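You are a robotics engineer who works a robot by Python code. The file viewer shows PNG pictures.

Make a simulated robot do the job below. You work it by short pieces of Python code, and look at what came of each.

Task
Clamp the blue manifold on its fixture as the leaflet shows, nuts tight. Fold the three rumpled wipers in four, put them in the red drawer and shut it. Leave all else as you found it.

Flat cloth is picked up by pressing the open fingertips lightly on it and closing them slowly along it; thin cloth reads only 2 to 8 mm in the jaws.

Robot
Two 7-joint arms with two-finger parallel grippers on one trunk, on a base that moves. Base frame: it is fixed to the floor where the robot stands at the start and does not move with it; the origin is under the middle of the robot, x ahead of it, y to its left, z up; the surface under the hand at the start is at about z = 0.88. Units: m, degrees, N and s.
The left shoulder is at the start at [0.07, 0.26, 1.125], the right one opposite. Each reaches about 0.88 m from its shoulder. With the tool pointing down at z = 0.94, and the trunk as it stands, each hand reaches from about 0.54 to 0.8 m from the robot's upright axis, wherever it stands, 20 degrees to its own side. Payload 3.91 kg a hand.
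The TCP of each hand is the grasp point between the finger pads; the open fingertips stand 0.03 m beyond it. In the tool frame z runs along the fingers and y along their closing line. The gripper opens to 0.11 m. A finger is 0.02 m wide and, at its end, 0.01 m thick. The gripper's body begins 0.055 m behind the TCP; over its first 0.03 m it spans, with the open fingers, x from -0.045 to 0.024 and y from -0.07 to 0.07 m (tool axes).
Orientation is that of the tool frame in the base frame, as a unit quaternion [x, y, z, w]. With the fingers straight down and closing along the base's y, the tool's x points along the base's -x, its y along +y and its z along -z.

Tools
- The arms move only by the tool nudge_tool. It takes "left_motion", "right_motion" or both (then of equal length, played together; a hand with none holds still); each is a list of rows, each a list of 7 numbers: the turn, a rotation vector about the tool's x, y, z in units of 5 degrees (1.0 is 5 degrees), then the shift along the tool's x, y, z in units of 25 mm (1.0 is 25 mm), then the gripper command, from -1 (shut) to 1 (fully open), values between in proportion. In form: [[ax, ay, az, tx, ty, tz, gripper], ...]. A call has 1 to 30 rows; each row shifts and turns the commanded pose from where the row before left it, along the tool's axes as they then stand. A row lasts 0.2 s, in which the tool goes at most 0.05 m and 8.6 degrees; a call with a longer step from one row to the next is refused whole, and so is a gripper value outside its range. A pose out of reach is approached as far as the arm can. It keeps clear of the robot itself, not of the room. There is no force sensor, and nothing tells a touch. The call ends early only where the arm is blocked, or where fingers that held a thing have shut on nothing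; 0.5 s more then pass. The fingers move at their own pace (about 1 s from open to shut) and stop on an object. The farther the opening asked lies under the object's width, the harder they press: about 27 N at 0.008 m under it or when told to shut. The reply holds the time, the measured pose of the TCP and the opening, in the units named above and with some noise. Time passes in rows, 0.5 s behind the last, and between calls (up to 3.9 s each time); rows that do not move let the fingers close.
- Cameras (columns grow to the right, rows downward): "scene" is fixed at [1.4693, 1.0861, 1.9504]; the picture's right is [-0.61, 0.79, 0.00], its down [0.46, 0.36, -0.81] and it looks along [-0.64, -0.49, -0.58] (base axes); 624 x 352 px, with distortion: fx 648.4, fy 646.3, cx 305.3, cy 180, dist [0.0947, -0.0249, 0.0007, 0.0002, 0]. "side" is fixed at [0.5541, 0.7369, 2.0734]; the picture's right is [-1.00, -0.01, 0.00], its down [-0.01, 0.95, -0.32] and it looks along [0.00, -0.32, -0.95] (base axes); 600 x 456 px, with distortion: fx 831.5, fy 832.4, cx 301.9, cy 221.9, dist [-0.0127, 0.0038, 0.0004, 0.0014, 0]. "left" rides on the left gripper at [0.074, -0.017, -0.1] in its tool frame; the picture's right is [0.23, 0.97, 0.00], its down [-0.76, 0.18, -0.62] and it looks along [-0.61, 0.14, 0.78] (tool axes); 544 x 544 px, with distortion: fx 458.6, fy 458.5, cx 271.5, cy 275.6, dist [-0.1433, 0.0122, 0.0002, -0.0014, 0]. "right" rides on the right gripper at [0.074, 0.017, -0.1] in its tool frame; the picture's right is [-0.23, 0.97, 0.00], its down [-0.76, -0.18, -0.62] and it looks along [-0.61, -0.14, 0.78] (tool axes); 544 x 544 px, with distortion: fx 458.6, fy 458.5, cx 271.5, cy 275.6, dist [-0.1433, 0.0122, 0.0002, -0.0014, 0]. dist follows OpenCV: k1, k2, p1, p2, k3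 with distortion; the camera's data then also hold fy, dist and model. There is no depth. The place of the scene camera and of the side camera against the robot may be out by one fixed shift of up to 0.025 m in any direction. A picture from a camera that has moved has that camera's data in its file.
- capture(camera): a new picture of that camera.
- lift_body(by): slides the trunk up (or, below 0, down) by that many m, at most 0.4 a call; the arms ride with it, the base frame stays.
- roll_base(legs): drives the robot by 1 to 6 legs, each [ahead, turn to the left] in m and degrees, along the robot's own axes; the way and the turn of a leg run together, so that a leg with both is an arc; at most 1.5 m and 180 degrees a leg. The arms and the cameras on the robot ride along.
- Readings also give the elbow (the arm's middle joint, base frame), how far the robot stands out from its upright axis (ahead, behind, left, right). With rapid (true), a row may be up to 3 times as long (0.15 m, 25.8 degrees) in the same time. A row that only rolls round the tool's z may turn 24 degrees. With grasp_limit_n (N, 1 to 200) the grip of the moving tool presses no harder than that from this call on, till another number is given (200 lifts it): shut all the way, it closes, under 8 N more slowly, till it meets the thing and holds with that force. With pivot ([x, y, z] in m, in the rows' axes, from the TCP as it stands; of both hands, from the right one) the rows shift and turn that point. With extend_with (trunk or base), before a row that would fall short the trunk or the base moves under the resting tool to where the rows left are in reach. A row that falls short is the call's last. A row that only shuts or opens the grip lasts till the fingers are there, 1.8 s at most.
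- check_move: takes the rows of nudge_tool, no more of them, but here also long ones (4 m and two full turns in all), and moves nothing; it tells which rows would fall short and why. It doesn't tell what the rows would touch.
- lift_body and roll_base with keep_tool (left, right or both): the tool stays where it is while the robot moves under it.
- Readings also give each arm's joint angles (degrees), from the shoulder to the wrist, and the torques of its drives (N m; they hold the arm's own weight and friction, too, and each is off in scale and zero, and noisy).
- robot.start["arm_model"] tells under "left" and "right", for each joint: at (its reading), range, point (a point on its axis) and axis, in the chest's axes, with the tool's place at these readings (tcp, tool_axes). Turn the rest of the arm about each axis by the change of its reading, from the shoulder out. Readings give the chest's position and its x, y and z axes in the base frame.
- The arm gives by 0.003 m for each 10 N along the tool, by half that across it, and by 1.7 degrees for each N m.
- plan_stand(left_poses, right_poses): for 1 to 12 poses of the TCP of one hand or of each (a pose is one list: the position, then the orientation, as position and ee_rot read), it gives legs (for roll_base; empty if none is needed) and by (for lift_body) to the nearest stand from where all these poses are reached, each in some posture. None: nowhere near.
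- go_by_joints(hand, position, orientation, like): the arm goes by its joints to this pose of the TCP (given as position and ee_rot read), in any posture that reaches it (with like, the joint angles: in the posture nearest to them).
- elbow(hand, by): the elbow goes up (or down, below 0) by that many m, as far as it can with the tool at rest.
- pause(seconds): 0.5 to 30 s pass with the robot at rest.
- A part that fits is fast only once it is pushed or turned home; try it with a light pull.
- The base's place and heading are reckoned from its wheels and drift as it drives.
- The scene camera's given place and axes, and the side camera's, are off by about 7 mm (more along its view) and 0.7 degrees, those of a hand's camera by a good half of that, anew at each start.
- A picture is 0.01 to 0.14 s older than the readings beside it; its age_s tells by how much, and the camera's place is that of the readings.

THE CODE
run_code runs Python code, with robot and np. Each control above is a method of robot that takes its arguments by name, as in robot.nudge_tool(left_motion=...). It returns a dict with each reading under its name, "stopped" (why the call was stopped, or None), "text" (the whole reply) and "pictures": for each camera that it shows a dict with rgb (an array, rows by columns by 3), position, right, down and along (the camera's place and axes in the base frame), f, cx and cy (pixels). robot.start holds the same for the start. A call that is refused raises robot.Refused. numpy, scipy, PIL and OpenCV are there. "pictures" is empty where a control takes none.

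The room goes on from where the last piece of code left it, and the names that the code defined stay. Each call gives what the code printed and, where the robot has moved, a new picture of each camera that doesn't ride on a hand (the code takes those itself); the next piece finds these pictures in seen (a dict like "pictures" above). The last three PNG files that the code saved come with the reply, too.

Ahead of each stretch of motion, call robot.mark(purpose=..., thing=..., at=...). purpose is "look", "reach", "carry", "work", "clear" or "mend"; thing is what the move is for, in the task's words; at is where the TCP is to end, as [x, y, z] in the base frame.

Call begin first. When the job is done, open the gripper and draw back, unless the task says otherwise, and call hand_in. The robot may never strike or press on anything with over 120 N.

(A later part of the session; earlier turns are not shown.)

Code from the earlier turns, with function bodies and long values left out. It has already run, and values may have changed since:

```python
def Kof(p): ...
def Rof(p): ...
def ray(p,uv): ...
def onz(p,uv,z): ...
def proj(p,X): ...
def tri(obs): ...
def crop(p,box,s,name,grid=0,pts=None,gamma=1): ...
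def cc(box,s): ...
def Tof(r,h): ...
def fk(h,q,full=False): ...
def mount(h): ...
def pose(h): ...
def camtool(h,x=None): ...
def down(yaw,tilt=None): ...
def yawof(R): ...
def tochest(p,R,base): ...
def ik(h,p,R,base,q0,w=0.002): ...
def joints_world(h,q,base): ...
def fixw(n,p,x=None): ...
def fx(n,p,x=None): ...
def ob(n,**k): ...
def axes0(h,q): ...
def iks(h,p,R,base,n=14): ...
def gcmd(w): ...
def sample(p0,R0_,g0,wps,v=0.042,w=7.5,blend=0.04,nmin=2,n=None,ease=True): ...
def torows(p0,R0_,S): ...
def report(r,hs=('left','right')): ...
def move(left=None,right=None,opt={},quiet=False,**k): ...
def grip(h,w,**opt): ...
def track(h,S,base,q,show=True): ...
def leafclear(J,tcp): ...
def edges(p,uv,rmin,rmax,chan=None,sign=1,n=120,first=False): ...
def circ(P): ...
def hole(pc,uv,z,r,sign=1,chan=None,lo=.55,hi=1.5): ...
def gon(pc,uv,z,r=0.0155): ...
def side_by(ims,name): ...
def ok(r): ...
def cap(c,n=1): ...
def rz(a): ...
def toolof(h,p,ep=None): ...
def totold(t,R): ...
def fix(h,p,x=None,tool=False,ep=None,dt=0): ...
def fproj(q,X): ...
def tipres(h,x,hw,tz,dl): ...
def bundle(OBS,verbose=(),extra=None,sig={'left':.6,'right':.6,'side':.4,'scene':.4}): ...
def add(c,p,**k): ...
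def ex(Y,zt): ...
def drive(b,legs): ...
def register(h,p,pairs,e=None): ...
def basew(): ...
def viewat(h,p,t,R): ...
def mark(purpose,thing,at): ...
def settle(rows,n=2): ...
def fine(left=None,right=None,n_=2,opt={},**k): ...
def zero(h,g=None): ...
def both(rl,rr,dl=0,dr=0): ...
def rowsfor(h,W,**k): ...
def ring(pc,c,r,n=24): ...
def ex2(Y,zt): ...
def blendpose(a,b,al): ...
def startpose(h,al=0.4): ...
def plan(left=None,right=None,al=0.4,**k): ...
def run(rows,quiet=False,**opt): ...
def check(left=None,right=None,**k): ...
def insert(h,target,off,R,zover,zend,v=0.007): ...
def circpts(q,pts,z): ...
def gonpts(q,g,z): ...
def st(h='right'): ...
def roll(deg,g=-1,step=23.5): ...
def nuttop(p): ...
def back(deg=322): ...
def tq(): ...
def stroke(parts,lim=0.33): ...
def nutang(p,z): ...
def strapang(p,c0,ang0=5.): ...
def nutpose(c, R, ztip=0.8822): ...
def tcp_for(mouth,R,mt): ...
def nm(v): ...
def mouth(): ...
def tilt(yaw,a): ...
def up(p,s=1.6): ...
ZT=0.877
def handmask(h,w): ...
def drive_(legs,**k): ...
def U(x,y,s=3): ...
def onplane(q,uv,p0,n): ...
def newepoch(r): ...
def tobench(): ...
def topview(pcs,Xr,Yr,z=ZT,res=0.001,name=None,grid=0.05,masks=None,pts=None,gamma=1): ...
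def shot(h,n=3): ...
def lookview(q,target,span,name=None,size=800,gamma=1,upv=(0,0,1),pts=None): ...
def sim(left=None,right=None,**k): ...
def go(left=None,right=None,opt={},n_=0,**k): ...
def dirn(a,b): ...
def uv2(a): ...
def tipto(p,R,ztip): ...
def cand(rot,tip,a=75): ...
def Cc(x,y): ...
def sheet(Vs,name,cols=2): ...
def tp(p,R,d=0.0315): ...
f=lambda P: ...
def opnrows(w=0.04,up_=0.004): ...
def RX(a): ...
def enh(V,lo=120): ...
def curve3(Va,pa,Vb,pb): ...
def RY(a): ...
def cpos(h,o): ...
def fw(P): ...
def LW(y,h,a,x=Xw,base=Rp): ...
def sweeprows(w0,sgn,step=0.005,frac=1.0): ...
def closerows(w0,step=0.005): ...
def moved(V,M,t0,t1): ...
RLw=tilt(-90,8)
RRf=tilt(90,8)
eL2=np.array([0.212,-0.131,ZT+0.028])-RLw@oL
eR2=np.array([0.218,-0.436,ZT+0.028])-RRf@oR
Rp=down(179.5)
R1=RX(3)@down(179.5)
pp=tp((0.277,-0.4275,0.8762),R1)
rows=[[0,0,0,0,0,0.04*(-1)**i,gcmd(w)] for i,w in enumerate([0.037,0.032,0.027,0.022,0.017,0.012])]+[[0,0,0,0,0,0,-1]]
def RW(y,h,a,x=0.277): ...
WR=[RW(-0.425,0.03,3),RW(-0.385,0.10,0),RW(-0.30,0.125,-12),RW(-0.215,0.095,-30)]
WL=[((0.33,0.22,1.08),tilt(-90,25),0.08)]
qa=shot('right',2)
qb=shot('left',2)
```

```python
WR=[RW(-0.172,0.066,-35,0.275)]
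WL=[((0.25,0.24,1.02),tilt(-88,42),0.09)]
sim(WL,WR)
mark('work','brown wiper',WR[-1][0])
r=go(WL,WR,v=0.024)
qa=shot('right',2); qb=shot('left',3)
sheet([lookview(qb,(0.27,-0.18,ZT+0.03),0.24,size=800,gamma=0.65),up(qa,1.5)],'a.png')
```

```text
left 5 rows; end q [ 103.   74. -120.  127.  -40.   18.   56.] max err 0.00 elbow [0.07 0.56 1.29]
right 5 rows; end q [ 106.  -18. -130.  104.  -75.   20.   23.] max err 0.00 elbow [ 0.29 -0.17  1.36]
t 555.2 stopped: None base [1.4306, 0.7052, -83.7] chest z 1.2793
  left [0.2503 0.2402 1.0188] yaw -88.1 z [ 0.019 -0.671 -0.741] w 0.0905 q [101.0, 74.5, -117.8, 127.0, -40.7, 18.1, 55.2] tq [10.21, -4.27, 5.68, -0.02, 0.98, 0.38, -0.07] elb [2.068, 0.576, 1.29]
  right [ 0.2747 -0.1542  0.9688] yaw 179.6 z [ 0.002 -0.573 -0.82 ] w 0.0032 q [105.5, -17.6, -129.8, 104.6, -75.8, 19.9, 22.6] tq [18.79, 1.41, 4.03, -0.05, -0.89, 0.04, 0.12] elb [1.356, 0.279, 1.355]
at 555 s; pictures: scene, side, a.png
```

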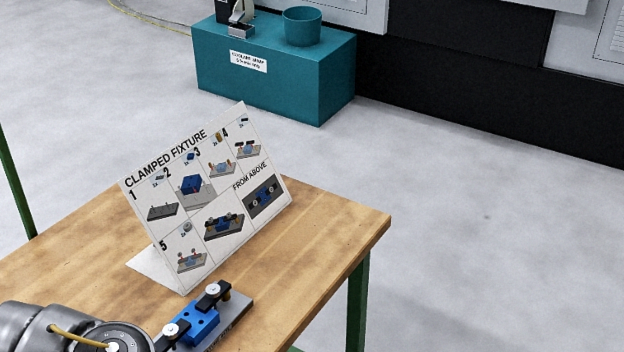

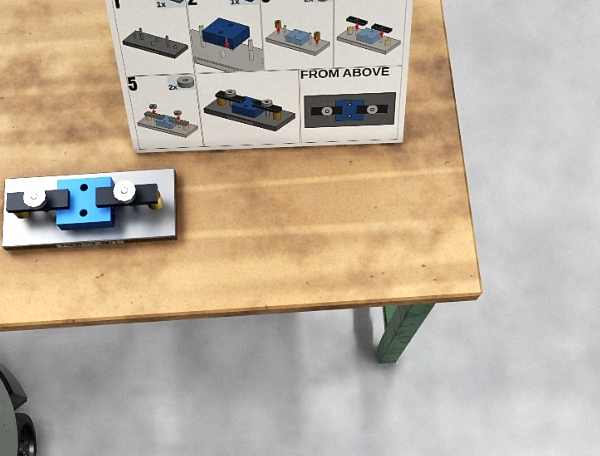

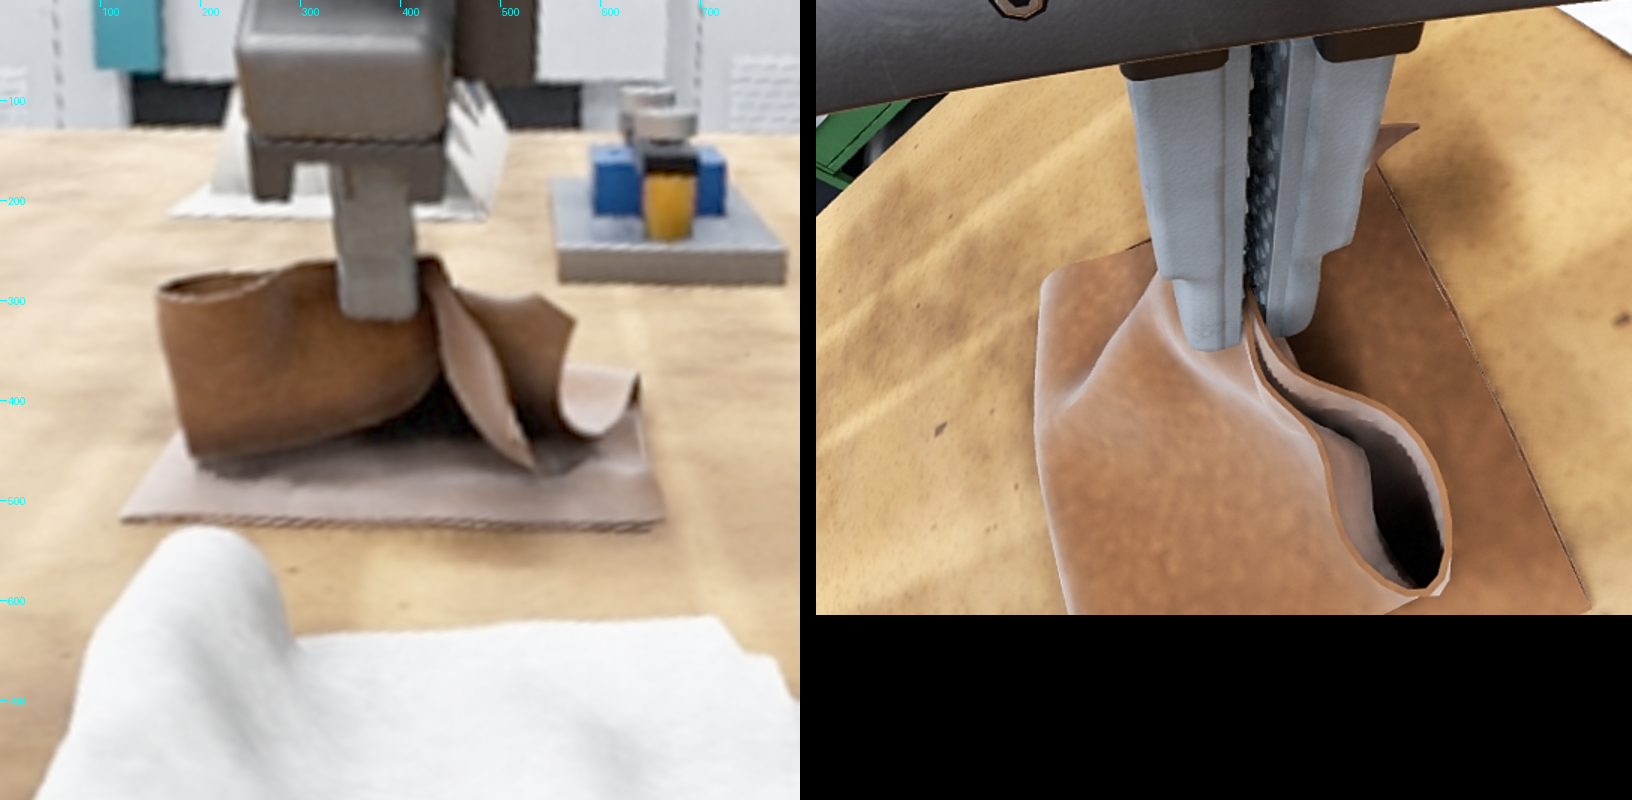

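```python
V=lookview(qb,(0.27,-0.18,ZT+0.03),0.24,size=800)
print(tri([(V,(532,470)),(qa,U(1417-816,126,1.5))]))
print(onz(V,(122,520),ZT+0.003),onz(V,(662,520),ZT+0.003))
print(tri([(V,(160,292)),(qa,U(1432-816,595,1.5))]))
t,R=pose('right');print(t+R[:,2]*0.0315)
topview([qa],(0.14,0.40),(-0.34,-0.06),z=ZT+0.003,res=0.0004,name='b.png',grid=0.02);
```

```text
(array([ 0.2301, -0.1263,  0.9019]), [0.0005, 0.0005])
[ 0.3472 -0.1415  0.88  ] [ 0.193  -0.1517  0.88  ]
(array([ 0.3377, -0.1555,  0.9436]), [0.0008, 0.0008])
[ 0.2748 -0.1723  0.943 ]
at 555 s; pictures: b.png
```

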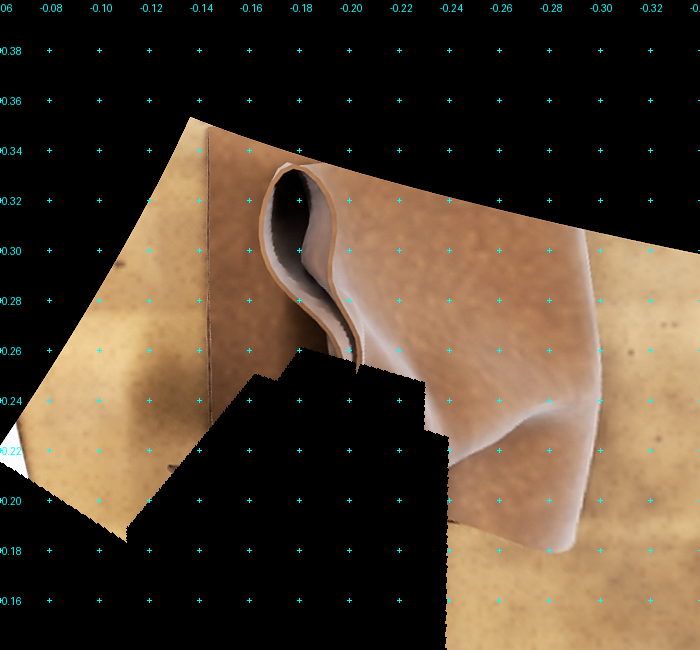

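```python
WR=[RW(-0.160,0.05,-39,0.268),RW(-0.167,0.022,-42,0.278)]
sim(None,WR)
mark('work','brown wiper',WR[-1][0])
r=go(None,WR,v=0.014,blend=0.008)
qb=shot('left',2);V1=lookview(qb,(0.27,-0.18,ZT+0.03),0.24,size=700,gamma=0.65)
p0,Rc=WR[-1][0],WR[-1][1]
mark('clear','brown wiper',p0+[0,0.02,0.08])
run({'right':[[0,0,0,0,0,-0.05,gcmd(0.014)],[0,0,0,0,0,-0.1,gcmd(0.022)],[0,0,0,0,0,-0.15,gcmd(0.022)]]},quiet=True)
r=go(None,[(p0-Rc[:,2]*0.035+[0,0,0.008],Rc,0.024),((0.31,-0.20,1.05),down(175),0.09)],v=0.03,blend=0.02)
qa=shot('right',2); qb=shot('left',3)
sheet([V1,lookview(qb,(0.27,-0.18,ZT+0.03),0.24,size=700,gamma=0.65)],'a.png')
topview([qa],(0.14,0.40),(-0.34,-0.06),z=ZT+0.008,res=0.0004,name='b.png',grid=0.02);
```

```text
right 3 rows; end q [  95.  -23. -134.   91.  -84.   19.   17.] max err 0.33 elbow [ 0.28 -0.14  1.29]
t 556.8 stopped: None base [1.4306, 0.7052, -83.7] chest z 1.2769
  right [ 0.2776 -0.146   0.923 ] yaw 179.9 z [ 0.006 -0.665 -0.747] w 0.0032 q [95.8, -23.5, -134.0, 92.1, -83.2, 19.4, 17.3] tq [17.88, -1.36, 3.36, -0.31, -1.17, 0.13, 0.11] elb [1.388, 0.29, 1.29]
NOT MOVED: right hand would fall short: row 1 (row 1: joint 2, 5 at its end (1 is at the shoulder); short by 0.015 m and 1.0 degrees; another posture of the arm reaches the last pose; with extend_with the robot looks for a place from which the rows are in reach)
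at 558 s; pictures: scene, side, a.png, b.png
```

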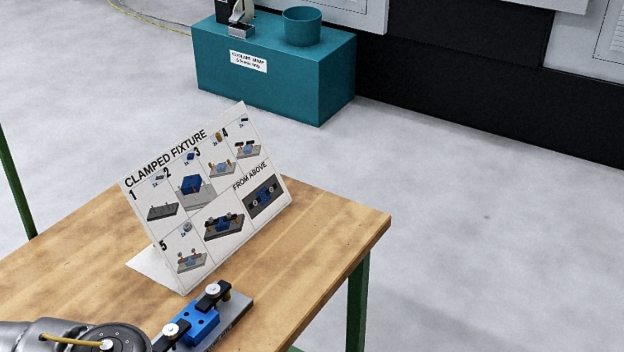

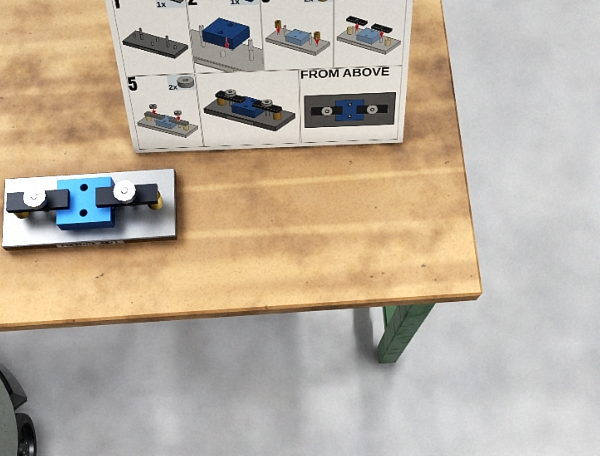

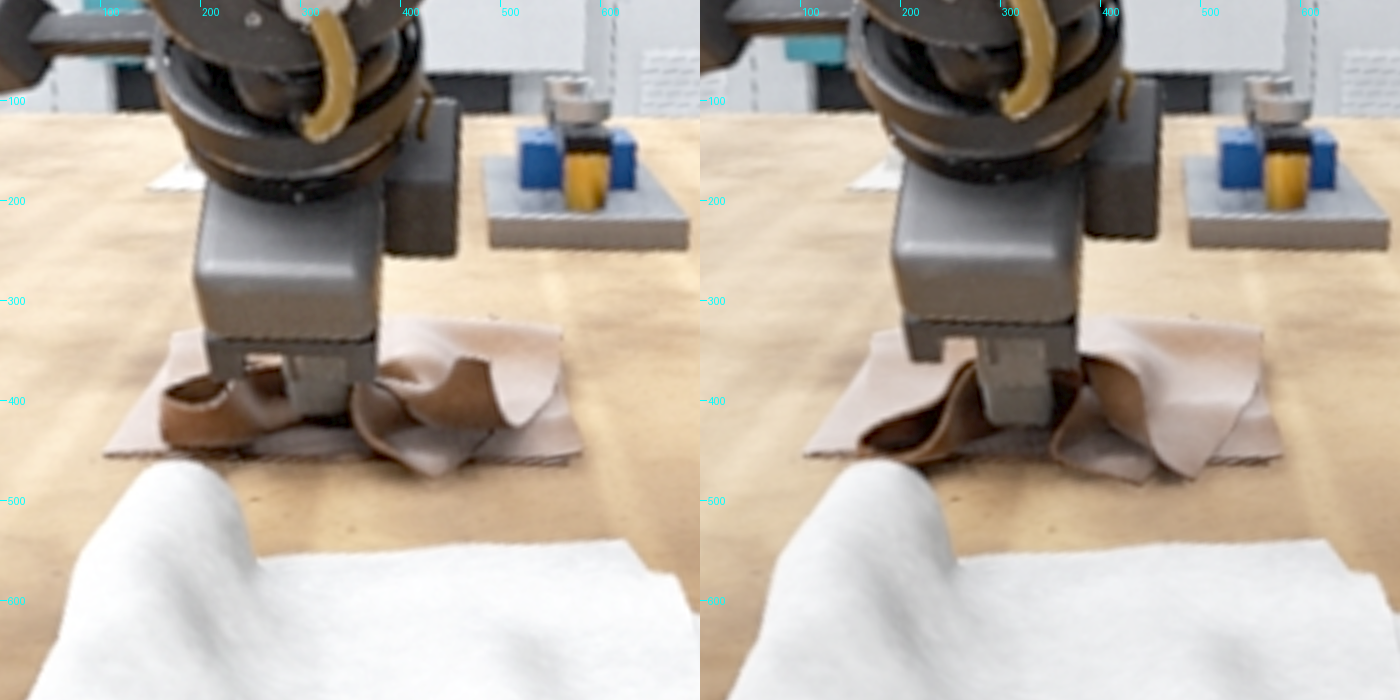

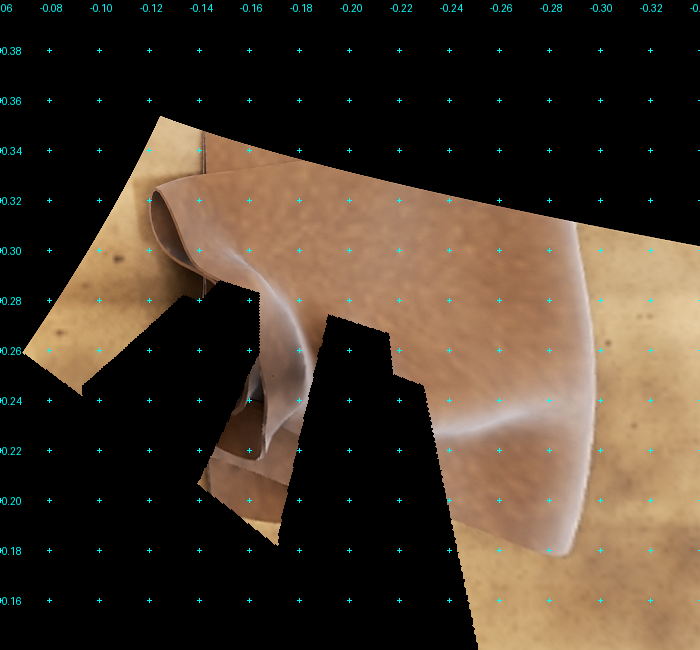

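```python
t,R=pose('right');tip=t+R[:,2]*0.0315;print(tip)
WR=[RW(tip[1]+0.022,tip[2]-ZT+0.012,-24,0.278),RW(tip[1]+0.03,0.075,-10,0.285),((0.32,-0.20,1.06),down(175),0.09)]
WR[0]=(WR[0][0],WR[0][1],0.022);WR[1]=(WR[1][0],WR[1][1],0.03)
sim(None,WR)
r=go(None,WR,v=0.03,blend=0.015)
qa=shot('right',2); qb=shot('left',3)
sheet([up(qa,1.5),lookview(qb,(0.27,-0.18,ZT+0.03),0.24,size=700,gamma=0.65)],'a.png')
topview([qa],(0.14,0.40),(-0.34,-0.06),z=ZT+0.008,res=0.0004,name='b.png',grid=0.02);
```

```text
[ 0.2776 -0.1635  0.9049]
right 9 rows; end q [ 114.   21. -114.  120.  -66.   12.   13.] max err 0.00 elbow [ 0.28 -0.42  1.41]
t 560.5 stopped: None base [1.4306, 0.7052, -83.7] chest z 1.2794
  right [ 0.3196 -0.1996  1.0602] yaw 174.9 z [ 0.004 -0.002 -1.   ] w 0.0905 q [116.3, 19.5, -118.5, 120.7, -61.4, 11.8, 13.5] tq [19.1, -2.25, 6.18, -1.15, 0.13, -0.2, 0.15] elb [1.118, 0.264, 1.428]
at 561 s; pictures: scene, side, a.png, b.png
```

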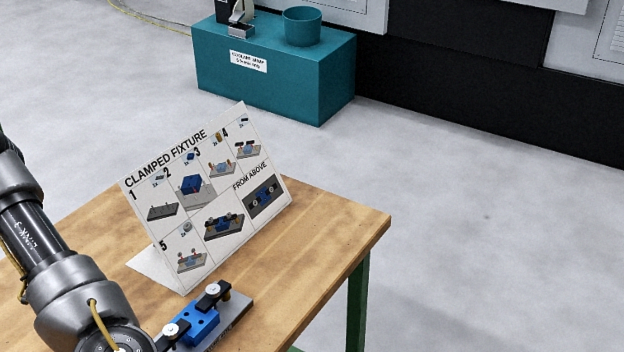

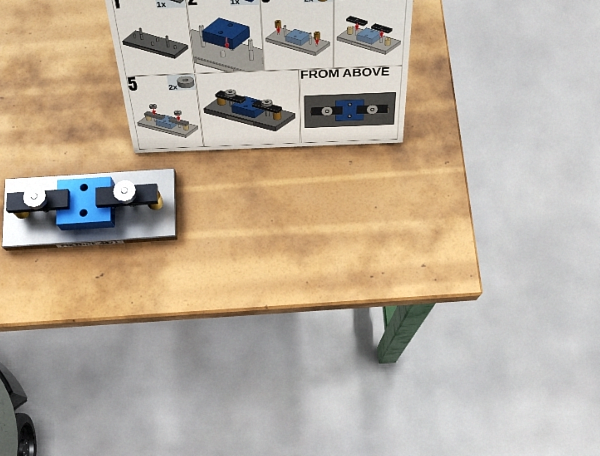

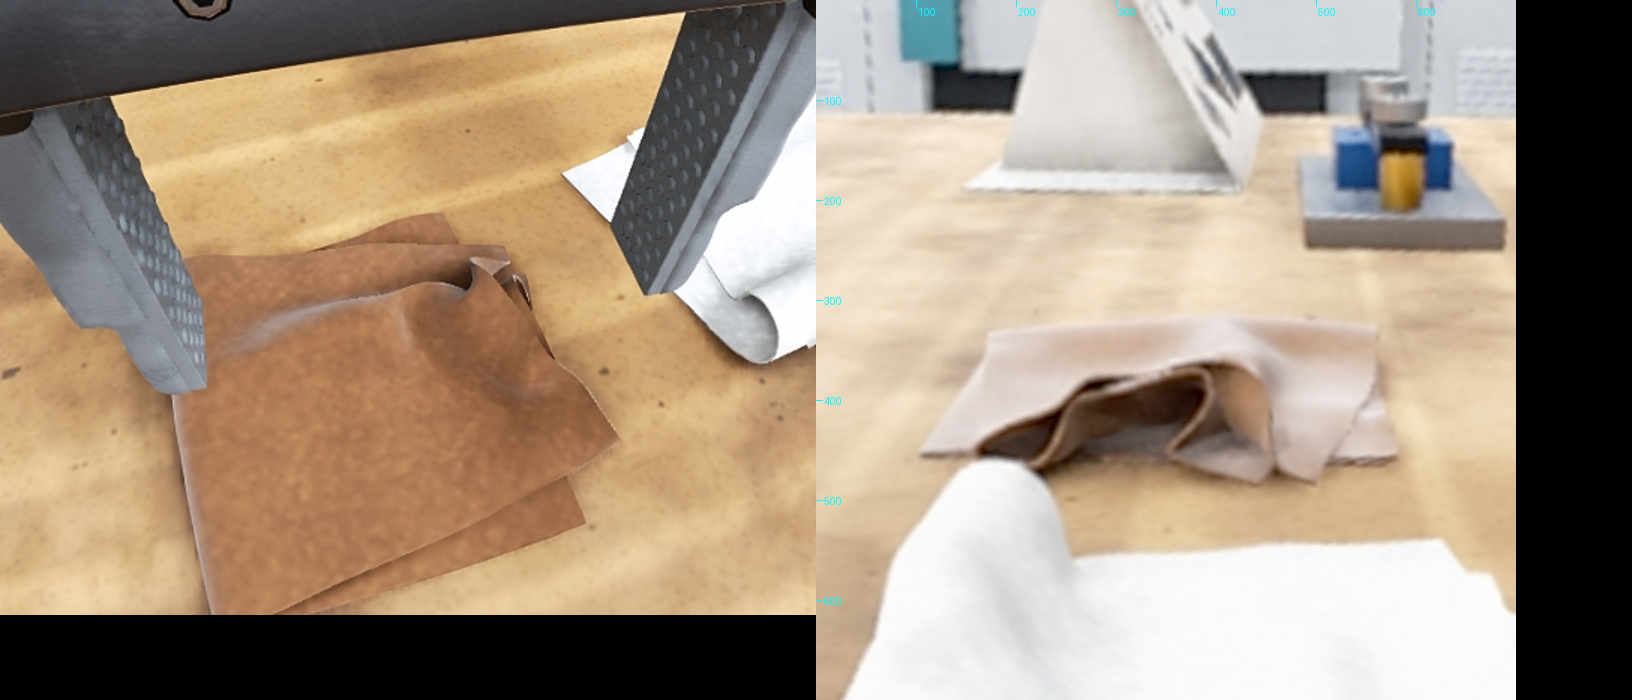

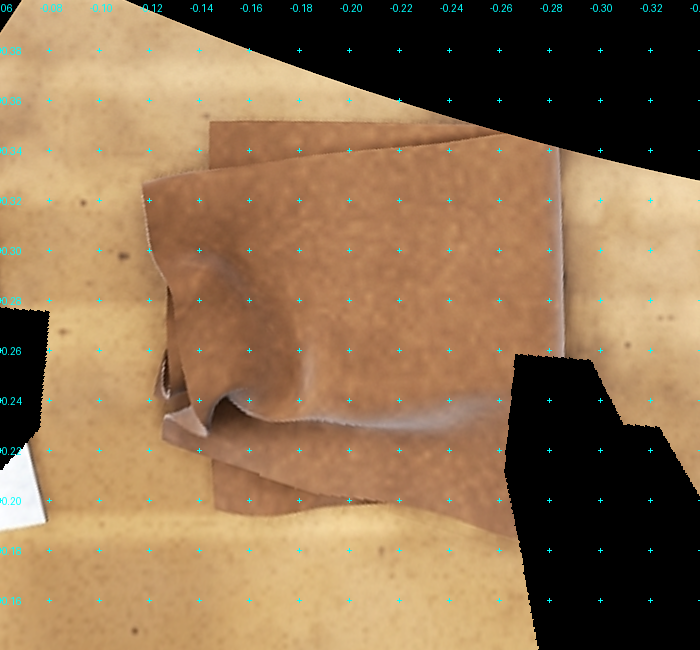

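```python
Rl=tilt(-90,3);Rr=tilt(90,3)
WL=[(tp((0.235,0.125,ZT+0.06),Rl),Rl,0.0)]
WR=[(tp((0.203,-0.072,ZT+0.04),Rr),Rr,0.0)]
sim(WL,WR+[(tp((0.18,-0.045,ZT),Rr),Rr,0)],w=8.3)
mark('mend','white wiper',WR[-1][0])
r=go(WL,WR,w=8.3)
qa=shot('right',2); qb=shot('left',2)
sheet([up(qb,1.5),up(qa,1.5)],'a.png')
sheet([topview([qb],(0.12,0.36),(-0.06,0.2),z=ZT+0.008,res=0.0004,grid=0.02,gamma=1.5),topview([qa],(0.12,0.36),(-0.13,0.13),z=ZT+0.003,res=0.0004,grid=0.02,gamma=1.5)],'b.png')
```

```text
left 14 rows; end q [ 104.   24. -123.  136.  -59.  -10.  105.] max err 0.00 elbow [0.29 0.34 1.35]
right 14 rows; end q [  92.  -10. -118.  120.  -61.  -14.  127.] max err 0.00 elbow [ 0.31 -0.22  1.28]
t 563.3 stopped: None base [1.4306, 0.7052, -83.7] chest z 1.2811
  left [0.2347 0.1268 0.9677] yaw -89.6 z [ 0.001 -0.055 -0.998] w 0.0 q [102.4, 24.6, -121.3, 135.6, -60.2, -10.7, 104.8] tq [16.8, -1.07, 4.1, 0.34, -0.1, -0.01, -0.09] elb [1.87, 0.331, 1.342]
  right [ 0.2029 -0.0727  0.9486] yaw 90.0 z [-0.003  0.052 -0.999] w 0.0 q [97.7, -3.2, -115.3, 124.8, -61.6, -9.3, 124.5] tq [17.36, -1.03, 6.12, 1.22, 0.26, -0.2, 0.06] elb [1.271, 0.241, 1.319]
at 563 s; pictures: scene, side, a.png, b.png
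```

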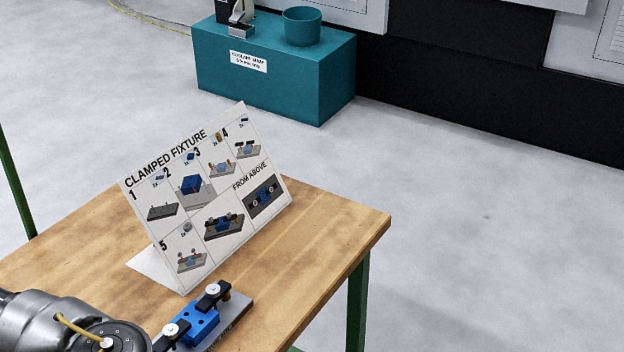

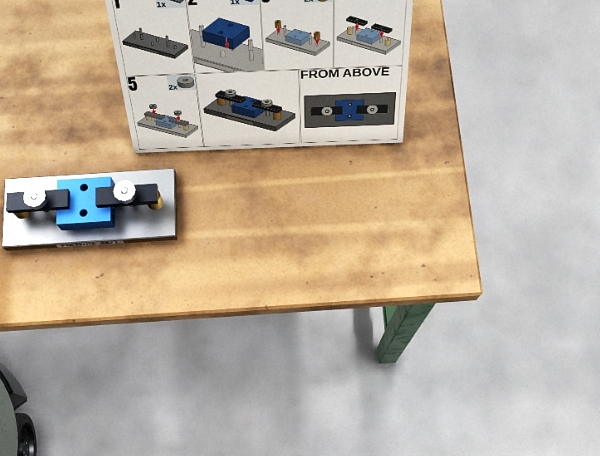

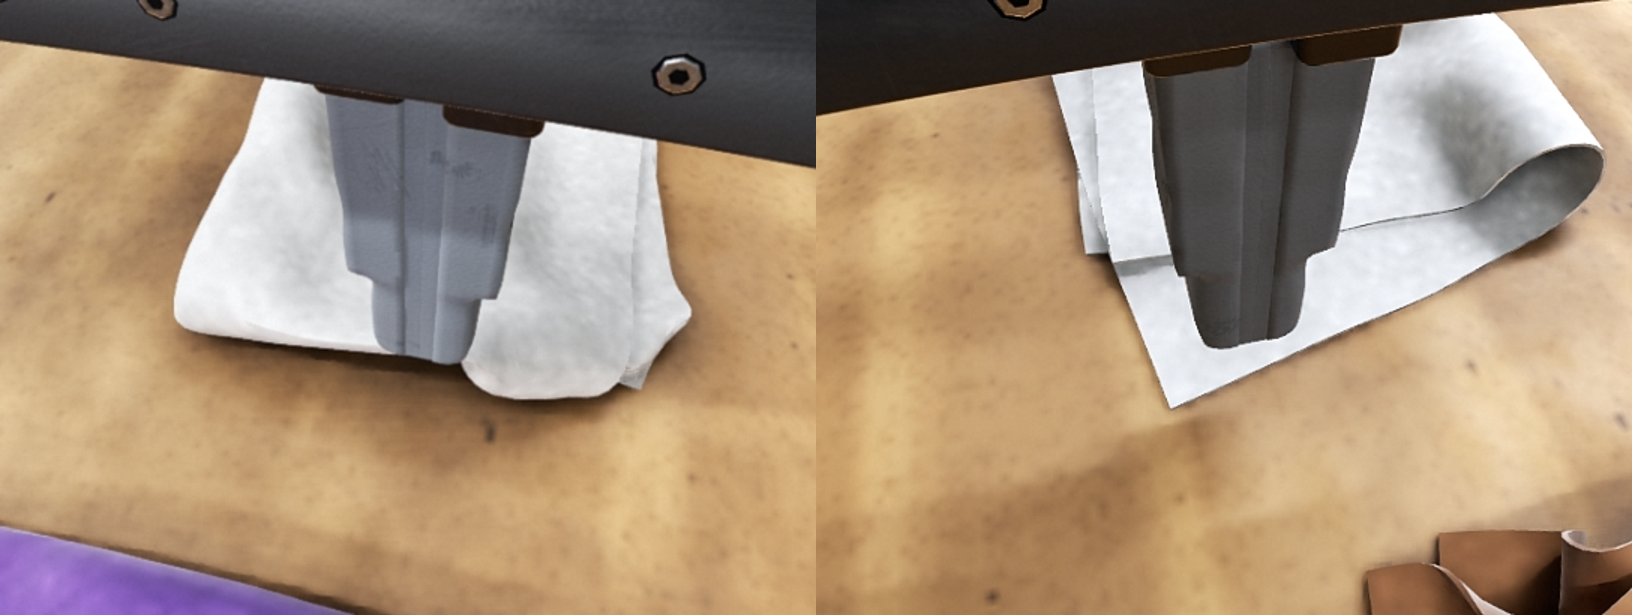

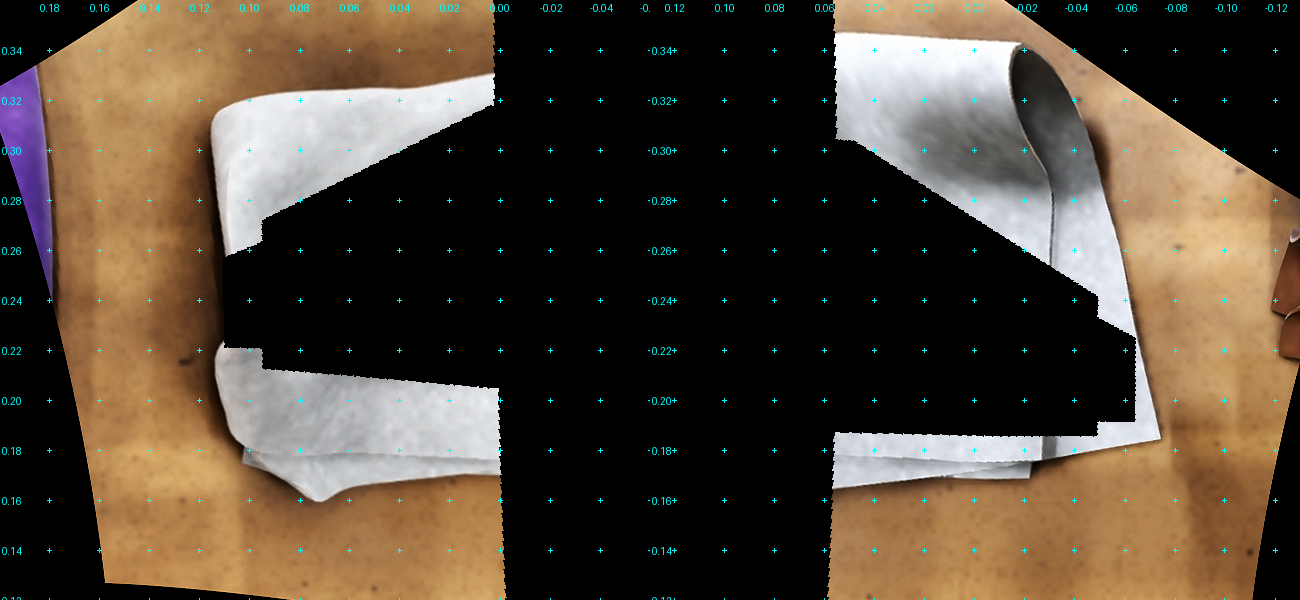

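```python
pl=tp((0.235,0.119,0.8795),Rl);pr=tp((0.203,-0.070,0.8788),Rr)
mark('mend','white wiper',pr+[-0.02,0.028,0])
r=go([(pl+[0,0,0.02],Rl,0),(pl,Rl,0)],[(pr+[0,0,0.012],Rr,0),(pr,Rr,0)],v=0.014,n_=1,blend=0.004);st('left');st('right')
r=go(None,[(pr+[-0.020,0.029,0],Rr,0)],v=0.008,al=0)
r=go([(pl+[0,0,0.03],Rl,0),(pl+[0,0.02,0.10],Rl,0.04)],[(pr+[-0.020,0.025,0.03],Rr,0),(pr+[0.03,-0.02,0.11],Rr,0.04)],v=0.03,al=0,blend=0.015)
qa=shot('right',2); qb=shot('left',2)
sheet([up(qb,1.5),up(qa,1.5)],'a.png')
sheet([topview([qb],(0.12,0.36),(-0.1,0.16),z=ZT+0.008,res=0.0004,grid=0.02,gamma=1.5),topview([qa],(0.12,0.36),(-0.1,0.16),z=ZT+0.003,res=0.0004,grid=0.02,gamma=1.5)],'b.png')
```

```text
t 564.7 stopped: None base [1.4306, 0.7052, -83.7] chest z 1.2799
  left [0.2349 0.1203 0.9119] yaw -90.2 z [ 0.001 -0.055 -0.998] w 0.0 q [94.7, 22.6, -124.3, 129.8, -58.0, -17.1, 99.9] tq [15.37, -1.37, 3.62, 0.76, -0.02, -0.16, -0.1] elb [1.859, 0.32, 1.292]
  right [ 0.2031 -0.0713  0.9117] yaw 90.1 z [-0.003  0.054 -0.999] w 0.0 q [92.8, -3.6, -118.3, 121.1, -60.8, -13.2, 121.0] tq [15.8, -1.4, 5.09, 1.24, 0.34, 0.03, 0.06] elb [1.273, 0.239, 1.284]
  meas z 0.9119 cmd z 0.9110  xy err [-0.0001 -0.0004]  yaw lag -0.2
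  meas z 0.9117 cmd z 0.9103  xy err [0.0001 0.0004]  yaw lag 0.1
t 566.7 stopped: None base [1.4306, 0.7052, -83.7] chest z 1.2797
  right [ 0.1834 -0.0426  0.9119] yaw 90.1 z [-0.003  0.054 -0.999] w 0.0 q [92.1, -9.1, -116.9, 119.8, -62.3, -13.0, 125.5] tq [15.48, -2.57, 5.76, 1.1, 0.33, -0.04, 0.1] elb [1.308, 0.25, 1.279]
t 568.6 stopped: None base [1.4306, 0.7052, -83.7] chest z 1.279
  left [0.2352 0.141  1.0112] yaw -90.1 z [ 0.001 -0.052 -0.999] w 0.0403 q [110.0, 27.7, -119.9, 139.2, -60.5, -3.8, 105.3] tq [15.3, -2.5, 4.1, -1.32, -0.02, 0.0, -0.15] elb [1.886, 0.351, 1.384]
  right [ 0.2332 -0.0909  1.0206] yaw 90.1 z [ 0.002  0.051 -0.999] w 0.0397 q [106.8, 3.8, -108.6, 127.1, -63.7, 1.6, 121.6] tq [17.3, -0.95, 6.04, 0.26, 0.11, -0.17, 0.1] elb [1.225, 0.244, 1.379]
at 569 s; pictures: scene, side, a.png, b.png
```

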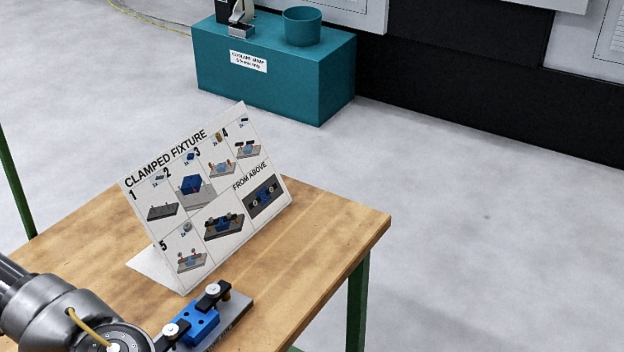

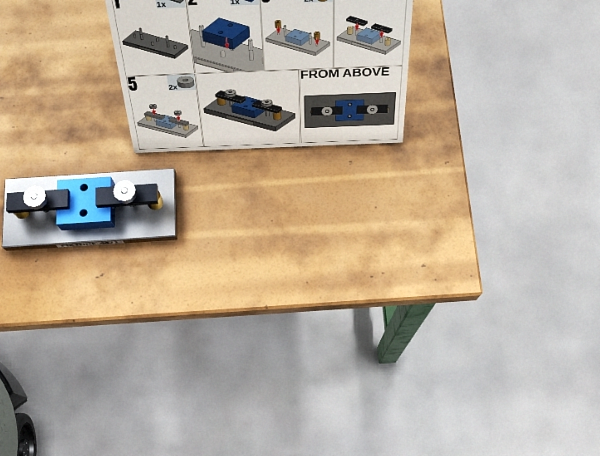

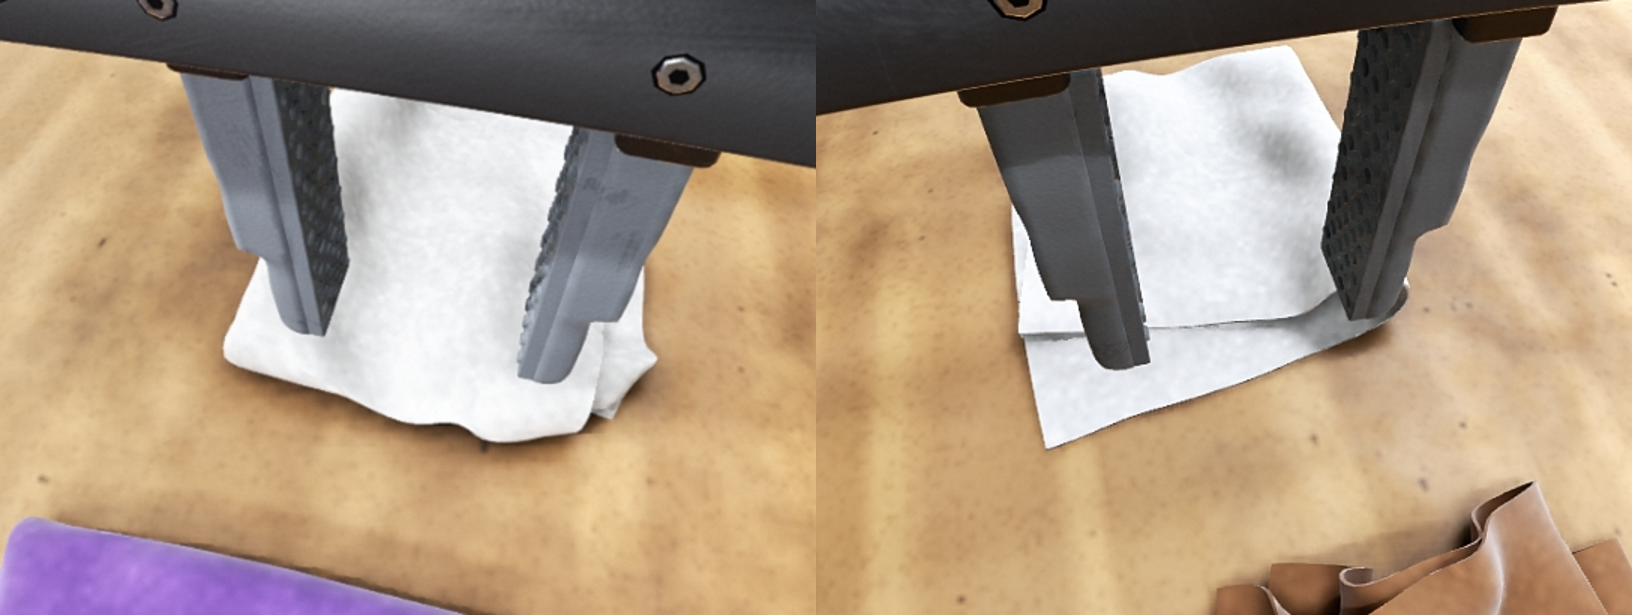

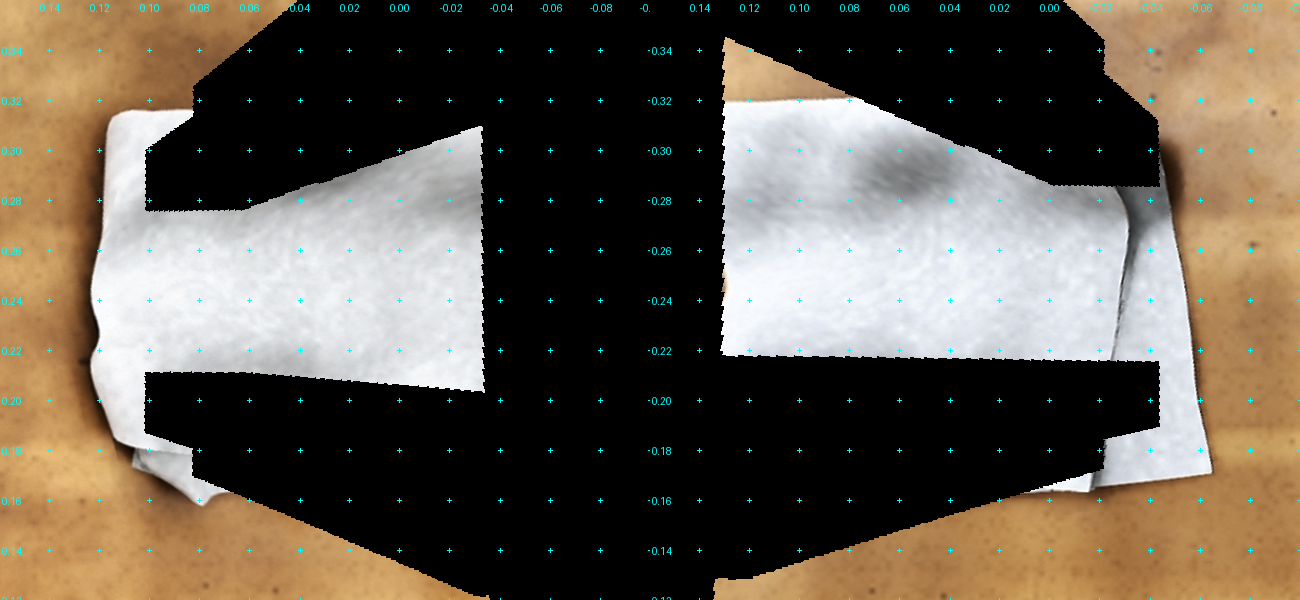

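```python
import inspect
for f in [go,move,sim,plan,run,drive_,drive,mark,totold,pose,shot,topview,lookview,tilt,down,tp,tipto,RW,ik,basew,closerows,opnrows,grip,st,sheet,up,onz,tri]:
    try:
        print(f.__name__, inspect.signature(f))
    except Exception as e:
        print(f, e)
print(basew(), st('left'), st('right'))
qa=shot('left','a'); qb=shot('right','b')
```

```text
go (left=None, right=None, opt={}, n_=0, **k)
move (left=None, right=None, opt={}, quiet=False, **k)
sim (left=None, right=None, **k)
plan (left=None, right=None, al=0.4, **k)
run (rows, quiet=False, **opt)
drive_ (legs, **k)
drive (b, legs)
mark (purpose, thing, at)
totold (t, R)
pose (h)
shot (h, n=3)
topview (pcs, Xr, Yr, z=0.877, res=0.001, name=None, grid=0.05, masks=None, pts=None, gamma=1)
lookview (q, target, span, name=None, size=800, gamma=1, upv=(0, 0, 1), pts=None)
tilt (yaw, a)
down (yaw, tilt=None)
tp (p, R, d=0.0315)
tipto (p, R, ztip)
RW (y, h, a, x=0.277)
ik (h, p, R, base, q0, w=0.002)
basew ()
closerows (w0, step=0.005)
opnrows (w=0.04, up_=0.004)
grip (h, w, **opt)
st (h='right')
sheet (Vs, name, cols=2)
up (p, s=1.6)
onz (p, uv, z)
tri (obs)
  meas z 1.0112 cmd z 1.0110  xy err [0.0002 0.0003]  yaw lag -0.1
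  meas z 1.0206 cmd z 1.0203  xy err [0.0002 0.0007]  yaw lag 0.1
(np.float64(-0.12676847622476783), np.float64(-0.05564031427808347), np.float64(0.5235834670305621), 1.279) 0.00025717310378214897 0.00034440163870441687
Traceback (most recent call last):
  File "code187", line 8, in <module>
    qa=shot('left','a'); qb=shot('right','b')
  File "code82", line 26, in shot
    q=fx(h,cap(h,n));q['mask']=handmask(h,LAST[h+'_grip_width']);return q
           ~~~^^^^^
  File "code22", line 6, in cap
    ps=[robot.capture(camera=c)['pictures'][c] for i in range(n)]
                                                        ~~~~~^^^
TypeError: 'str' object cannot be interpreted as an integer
at 569 s; pictures: none, as the robot has not moved
```

```python
qa=shot('left'); qb=shot('right')
print(qa.keys())
from PIL import Image
Image.fromarray(np.hstack([np.array(qa['rgb']).astype(np.uint8),np.array(qb['rgb']).astype(np.uint8)])).save('hands.png')
s=robot.capture(camera='scene')['pictures']['scene']; d=robot.capture(camera='side')['pictures']['side']
Image.fromarray(np.array(s['rgb']).astype(np.uint8)).resize((1248,704),Image.LANCZOS).save('scene.png')
Image.fromarray(np.array(d['rgb']).astype(np.uint8)).resize((1200,912),Image.LANCZOS).save('side.png')
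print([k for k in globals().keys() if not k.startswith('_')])
```

```text
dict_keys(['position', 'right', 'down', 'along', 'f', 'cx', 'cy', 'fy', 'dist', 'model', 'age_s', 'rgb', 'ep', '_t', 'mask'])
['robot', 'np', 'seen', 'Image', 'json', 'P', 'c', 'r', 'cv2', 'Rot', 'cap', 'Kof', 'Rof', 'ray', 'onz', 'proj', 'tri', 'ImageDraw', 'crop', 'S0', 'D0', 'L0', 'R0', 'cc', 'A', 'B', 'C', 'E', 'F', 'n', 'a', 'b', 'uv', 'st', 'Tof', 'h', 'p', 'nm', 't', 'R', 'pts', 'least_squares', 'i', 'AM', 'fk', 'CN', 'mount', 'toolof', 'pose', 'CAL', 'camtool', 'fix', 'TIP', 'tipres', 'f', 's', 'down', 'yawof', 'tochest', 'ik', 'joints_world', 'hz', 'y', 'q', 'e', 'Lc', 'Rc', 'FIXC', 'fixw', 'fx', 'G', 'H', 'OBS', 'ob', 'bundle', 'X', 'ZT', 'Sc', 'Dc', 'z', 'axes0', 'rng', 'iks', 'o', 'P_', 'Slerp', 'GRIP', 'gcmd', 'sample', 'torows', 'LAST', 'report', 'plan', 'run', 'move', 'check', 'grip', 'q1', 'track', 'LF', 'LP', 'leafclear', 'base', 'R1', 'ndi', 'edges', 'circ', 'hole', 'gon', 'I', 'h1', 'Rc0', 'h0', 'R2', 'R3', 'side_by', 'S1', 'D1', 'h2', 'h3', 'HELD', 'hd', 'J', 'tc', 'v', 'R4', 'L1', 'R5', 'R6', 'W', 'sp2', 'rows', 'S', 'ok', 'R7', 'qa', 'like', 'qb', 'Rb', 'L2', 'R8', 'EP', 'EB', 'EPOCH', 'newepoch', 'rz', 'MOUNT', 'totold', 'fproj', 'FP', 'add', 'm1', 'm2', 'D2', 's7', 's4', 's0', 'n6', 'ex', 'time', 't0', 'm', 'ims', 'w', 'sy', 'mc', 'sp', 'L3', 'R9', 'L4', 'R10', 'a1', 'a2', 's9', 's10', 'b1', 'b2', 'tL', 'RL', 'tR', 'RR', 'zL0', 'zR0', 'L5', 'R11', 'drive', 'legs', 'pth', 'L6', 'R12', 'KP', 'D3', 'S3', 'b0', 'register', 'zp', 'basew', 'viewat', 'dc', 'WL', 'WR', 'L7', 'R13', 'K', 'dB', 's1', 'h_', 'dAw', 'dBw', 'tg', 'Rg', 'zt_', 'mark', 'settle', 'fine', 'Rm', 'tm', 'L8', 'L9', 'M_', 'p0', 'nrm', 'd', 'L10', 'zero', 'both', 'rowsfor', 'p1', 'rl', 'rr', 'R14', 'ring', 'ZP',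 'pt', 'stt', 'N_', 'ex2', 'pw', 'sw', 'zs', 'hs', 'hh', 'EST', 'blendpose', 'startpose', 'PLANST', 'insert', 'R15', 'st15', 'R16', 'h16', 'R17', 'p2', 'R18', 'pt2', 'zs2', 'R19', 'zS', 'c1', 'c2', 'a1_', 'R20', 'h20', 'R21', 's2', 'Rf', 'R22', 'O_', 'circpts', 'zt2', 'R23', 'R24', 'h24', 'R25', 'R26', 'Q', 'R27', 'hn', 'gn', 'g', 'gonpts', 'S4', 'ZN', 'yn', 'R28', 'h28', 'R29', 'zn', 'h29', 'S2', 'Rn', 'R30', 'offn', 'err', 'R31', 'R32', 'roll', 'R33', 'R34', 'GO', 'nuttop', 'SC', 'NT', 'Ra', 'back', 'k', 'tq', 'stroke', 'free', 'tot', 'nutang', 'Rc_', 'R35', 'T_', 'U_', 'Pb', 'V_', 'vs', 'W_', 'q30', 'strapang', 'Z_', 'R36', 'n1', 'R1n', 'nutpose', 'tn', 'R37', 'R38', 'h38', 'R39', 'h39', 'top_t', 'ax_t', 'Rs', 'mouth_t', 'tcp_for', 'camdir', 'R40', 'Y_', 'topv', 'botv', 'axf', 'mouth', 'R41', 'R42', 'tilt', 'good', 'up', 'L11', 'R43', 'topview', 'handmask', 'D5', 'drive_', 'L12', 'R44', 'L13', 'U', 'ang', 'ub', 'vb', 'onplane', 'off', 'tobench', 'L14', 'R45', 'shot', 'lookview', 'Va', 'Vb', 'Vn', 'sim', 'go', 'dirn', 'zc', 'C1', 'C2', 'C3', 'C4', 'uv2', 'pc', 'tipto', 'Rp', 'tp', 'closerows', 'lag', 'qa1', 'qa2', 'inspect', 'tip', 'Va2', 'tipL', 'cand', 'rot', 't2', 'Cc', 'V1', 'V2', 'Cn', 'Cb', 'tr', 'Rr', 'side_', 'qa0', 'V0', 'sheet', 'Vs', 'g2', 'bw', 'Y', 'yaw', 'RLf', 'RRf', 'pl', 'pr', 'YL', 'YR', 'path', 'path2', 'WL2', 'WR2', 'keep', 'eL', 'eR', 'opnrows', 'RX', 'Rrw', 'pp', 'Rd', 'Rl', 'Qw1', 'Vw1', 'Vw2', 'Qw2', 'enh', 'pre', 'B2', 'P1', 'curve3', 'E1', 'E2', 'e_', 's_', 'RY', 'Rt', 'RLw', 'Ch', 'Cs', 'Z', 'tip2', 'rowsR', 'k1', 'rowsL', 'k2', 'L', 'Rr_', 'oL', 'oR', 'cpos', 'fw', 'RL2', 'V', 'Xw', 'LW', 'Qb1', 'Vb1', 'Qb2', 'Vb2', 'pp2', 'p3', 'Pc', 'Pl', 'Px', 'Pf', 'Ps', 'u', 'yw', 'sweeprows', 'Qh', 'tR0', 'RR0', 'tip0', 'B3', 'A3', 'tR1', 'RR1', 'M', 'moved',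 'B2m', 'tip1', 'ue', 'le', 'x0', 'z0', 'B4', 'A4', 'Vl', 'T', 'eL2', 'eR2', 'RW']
at 569 s; pictures: hands.png, scene.png, side.png
```

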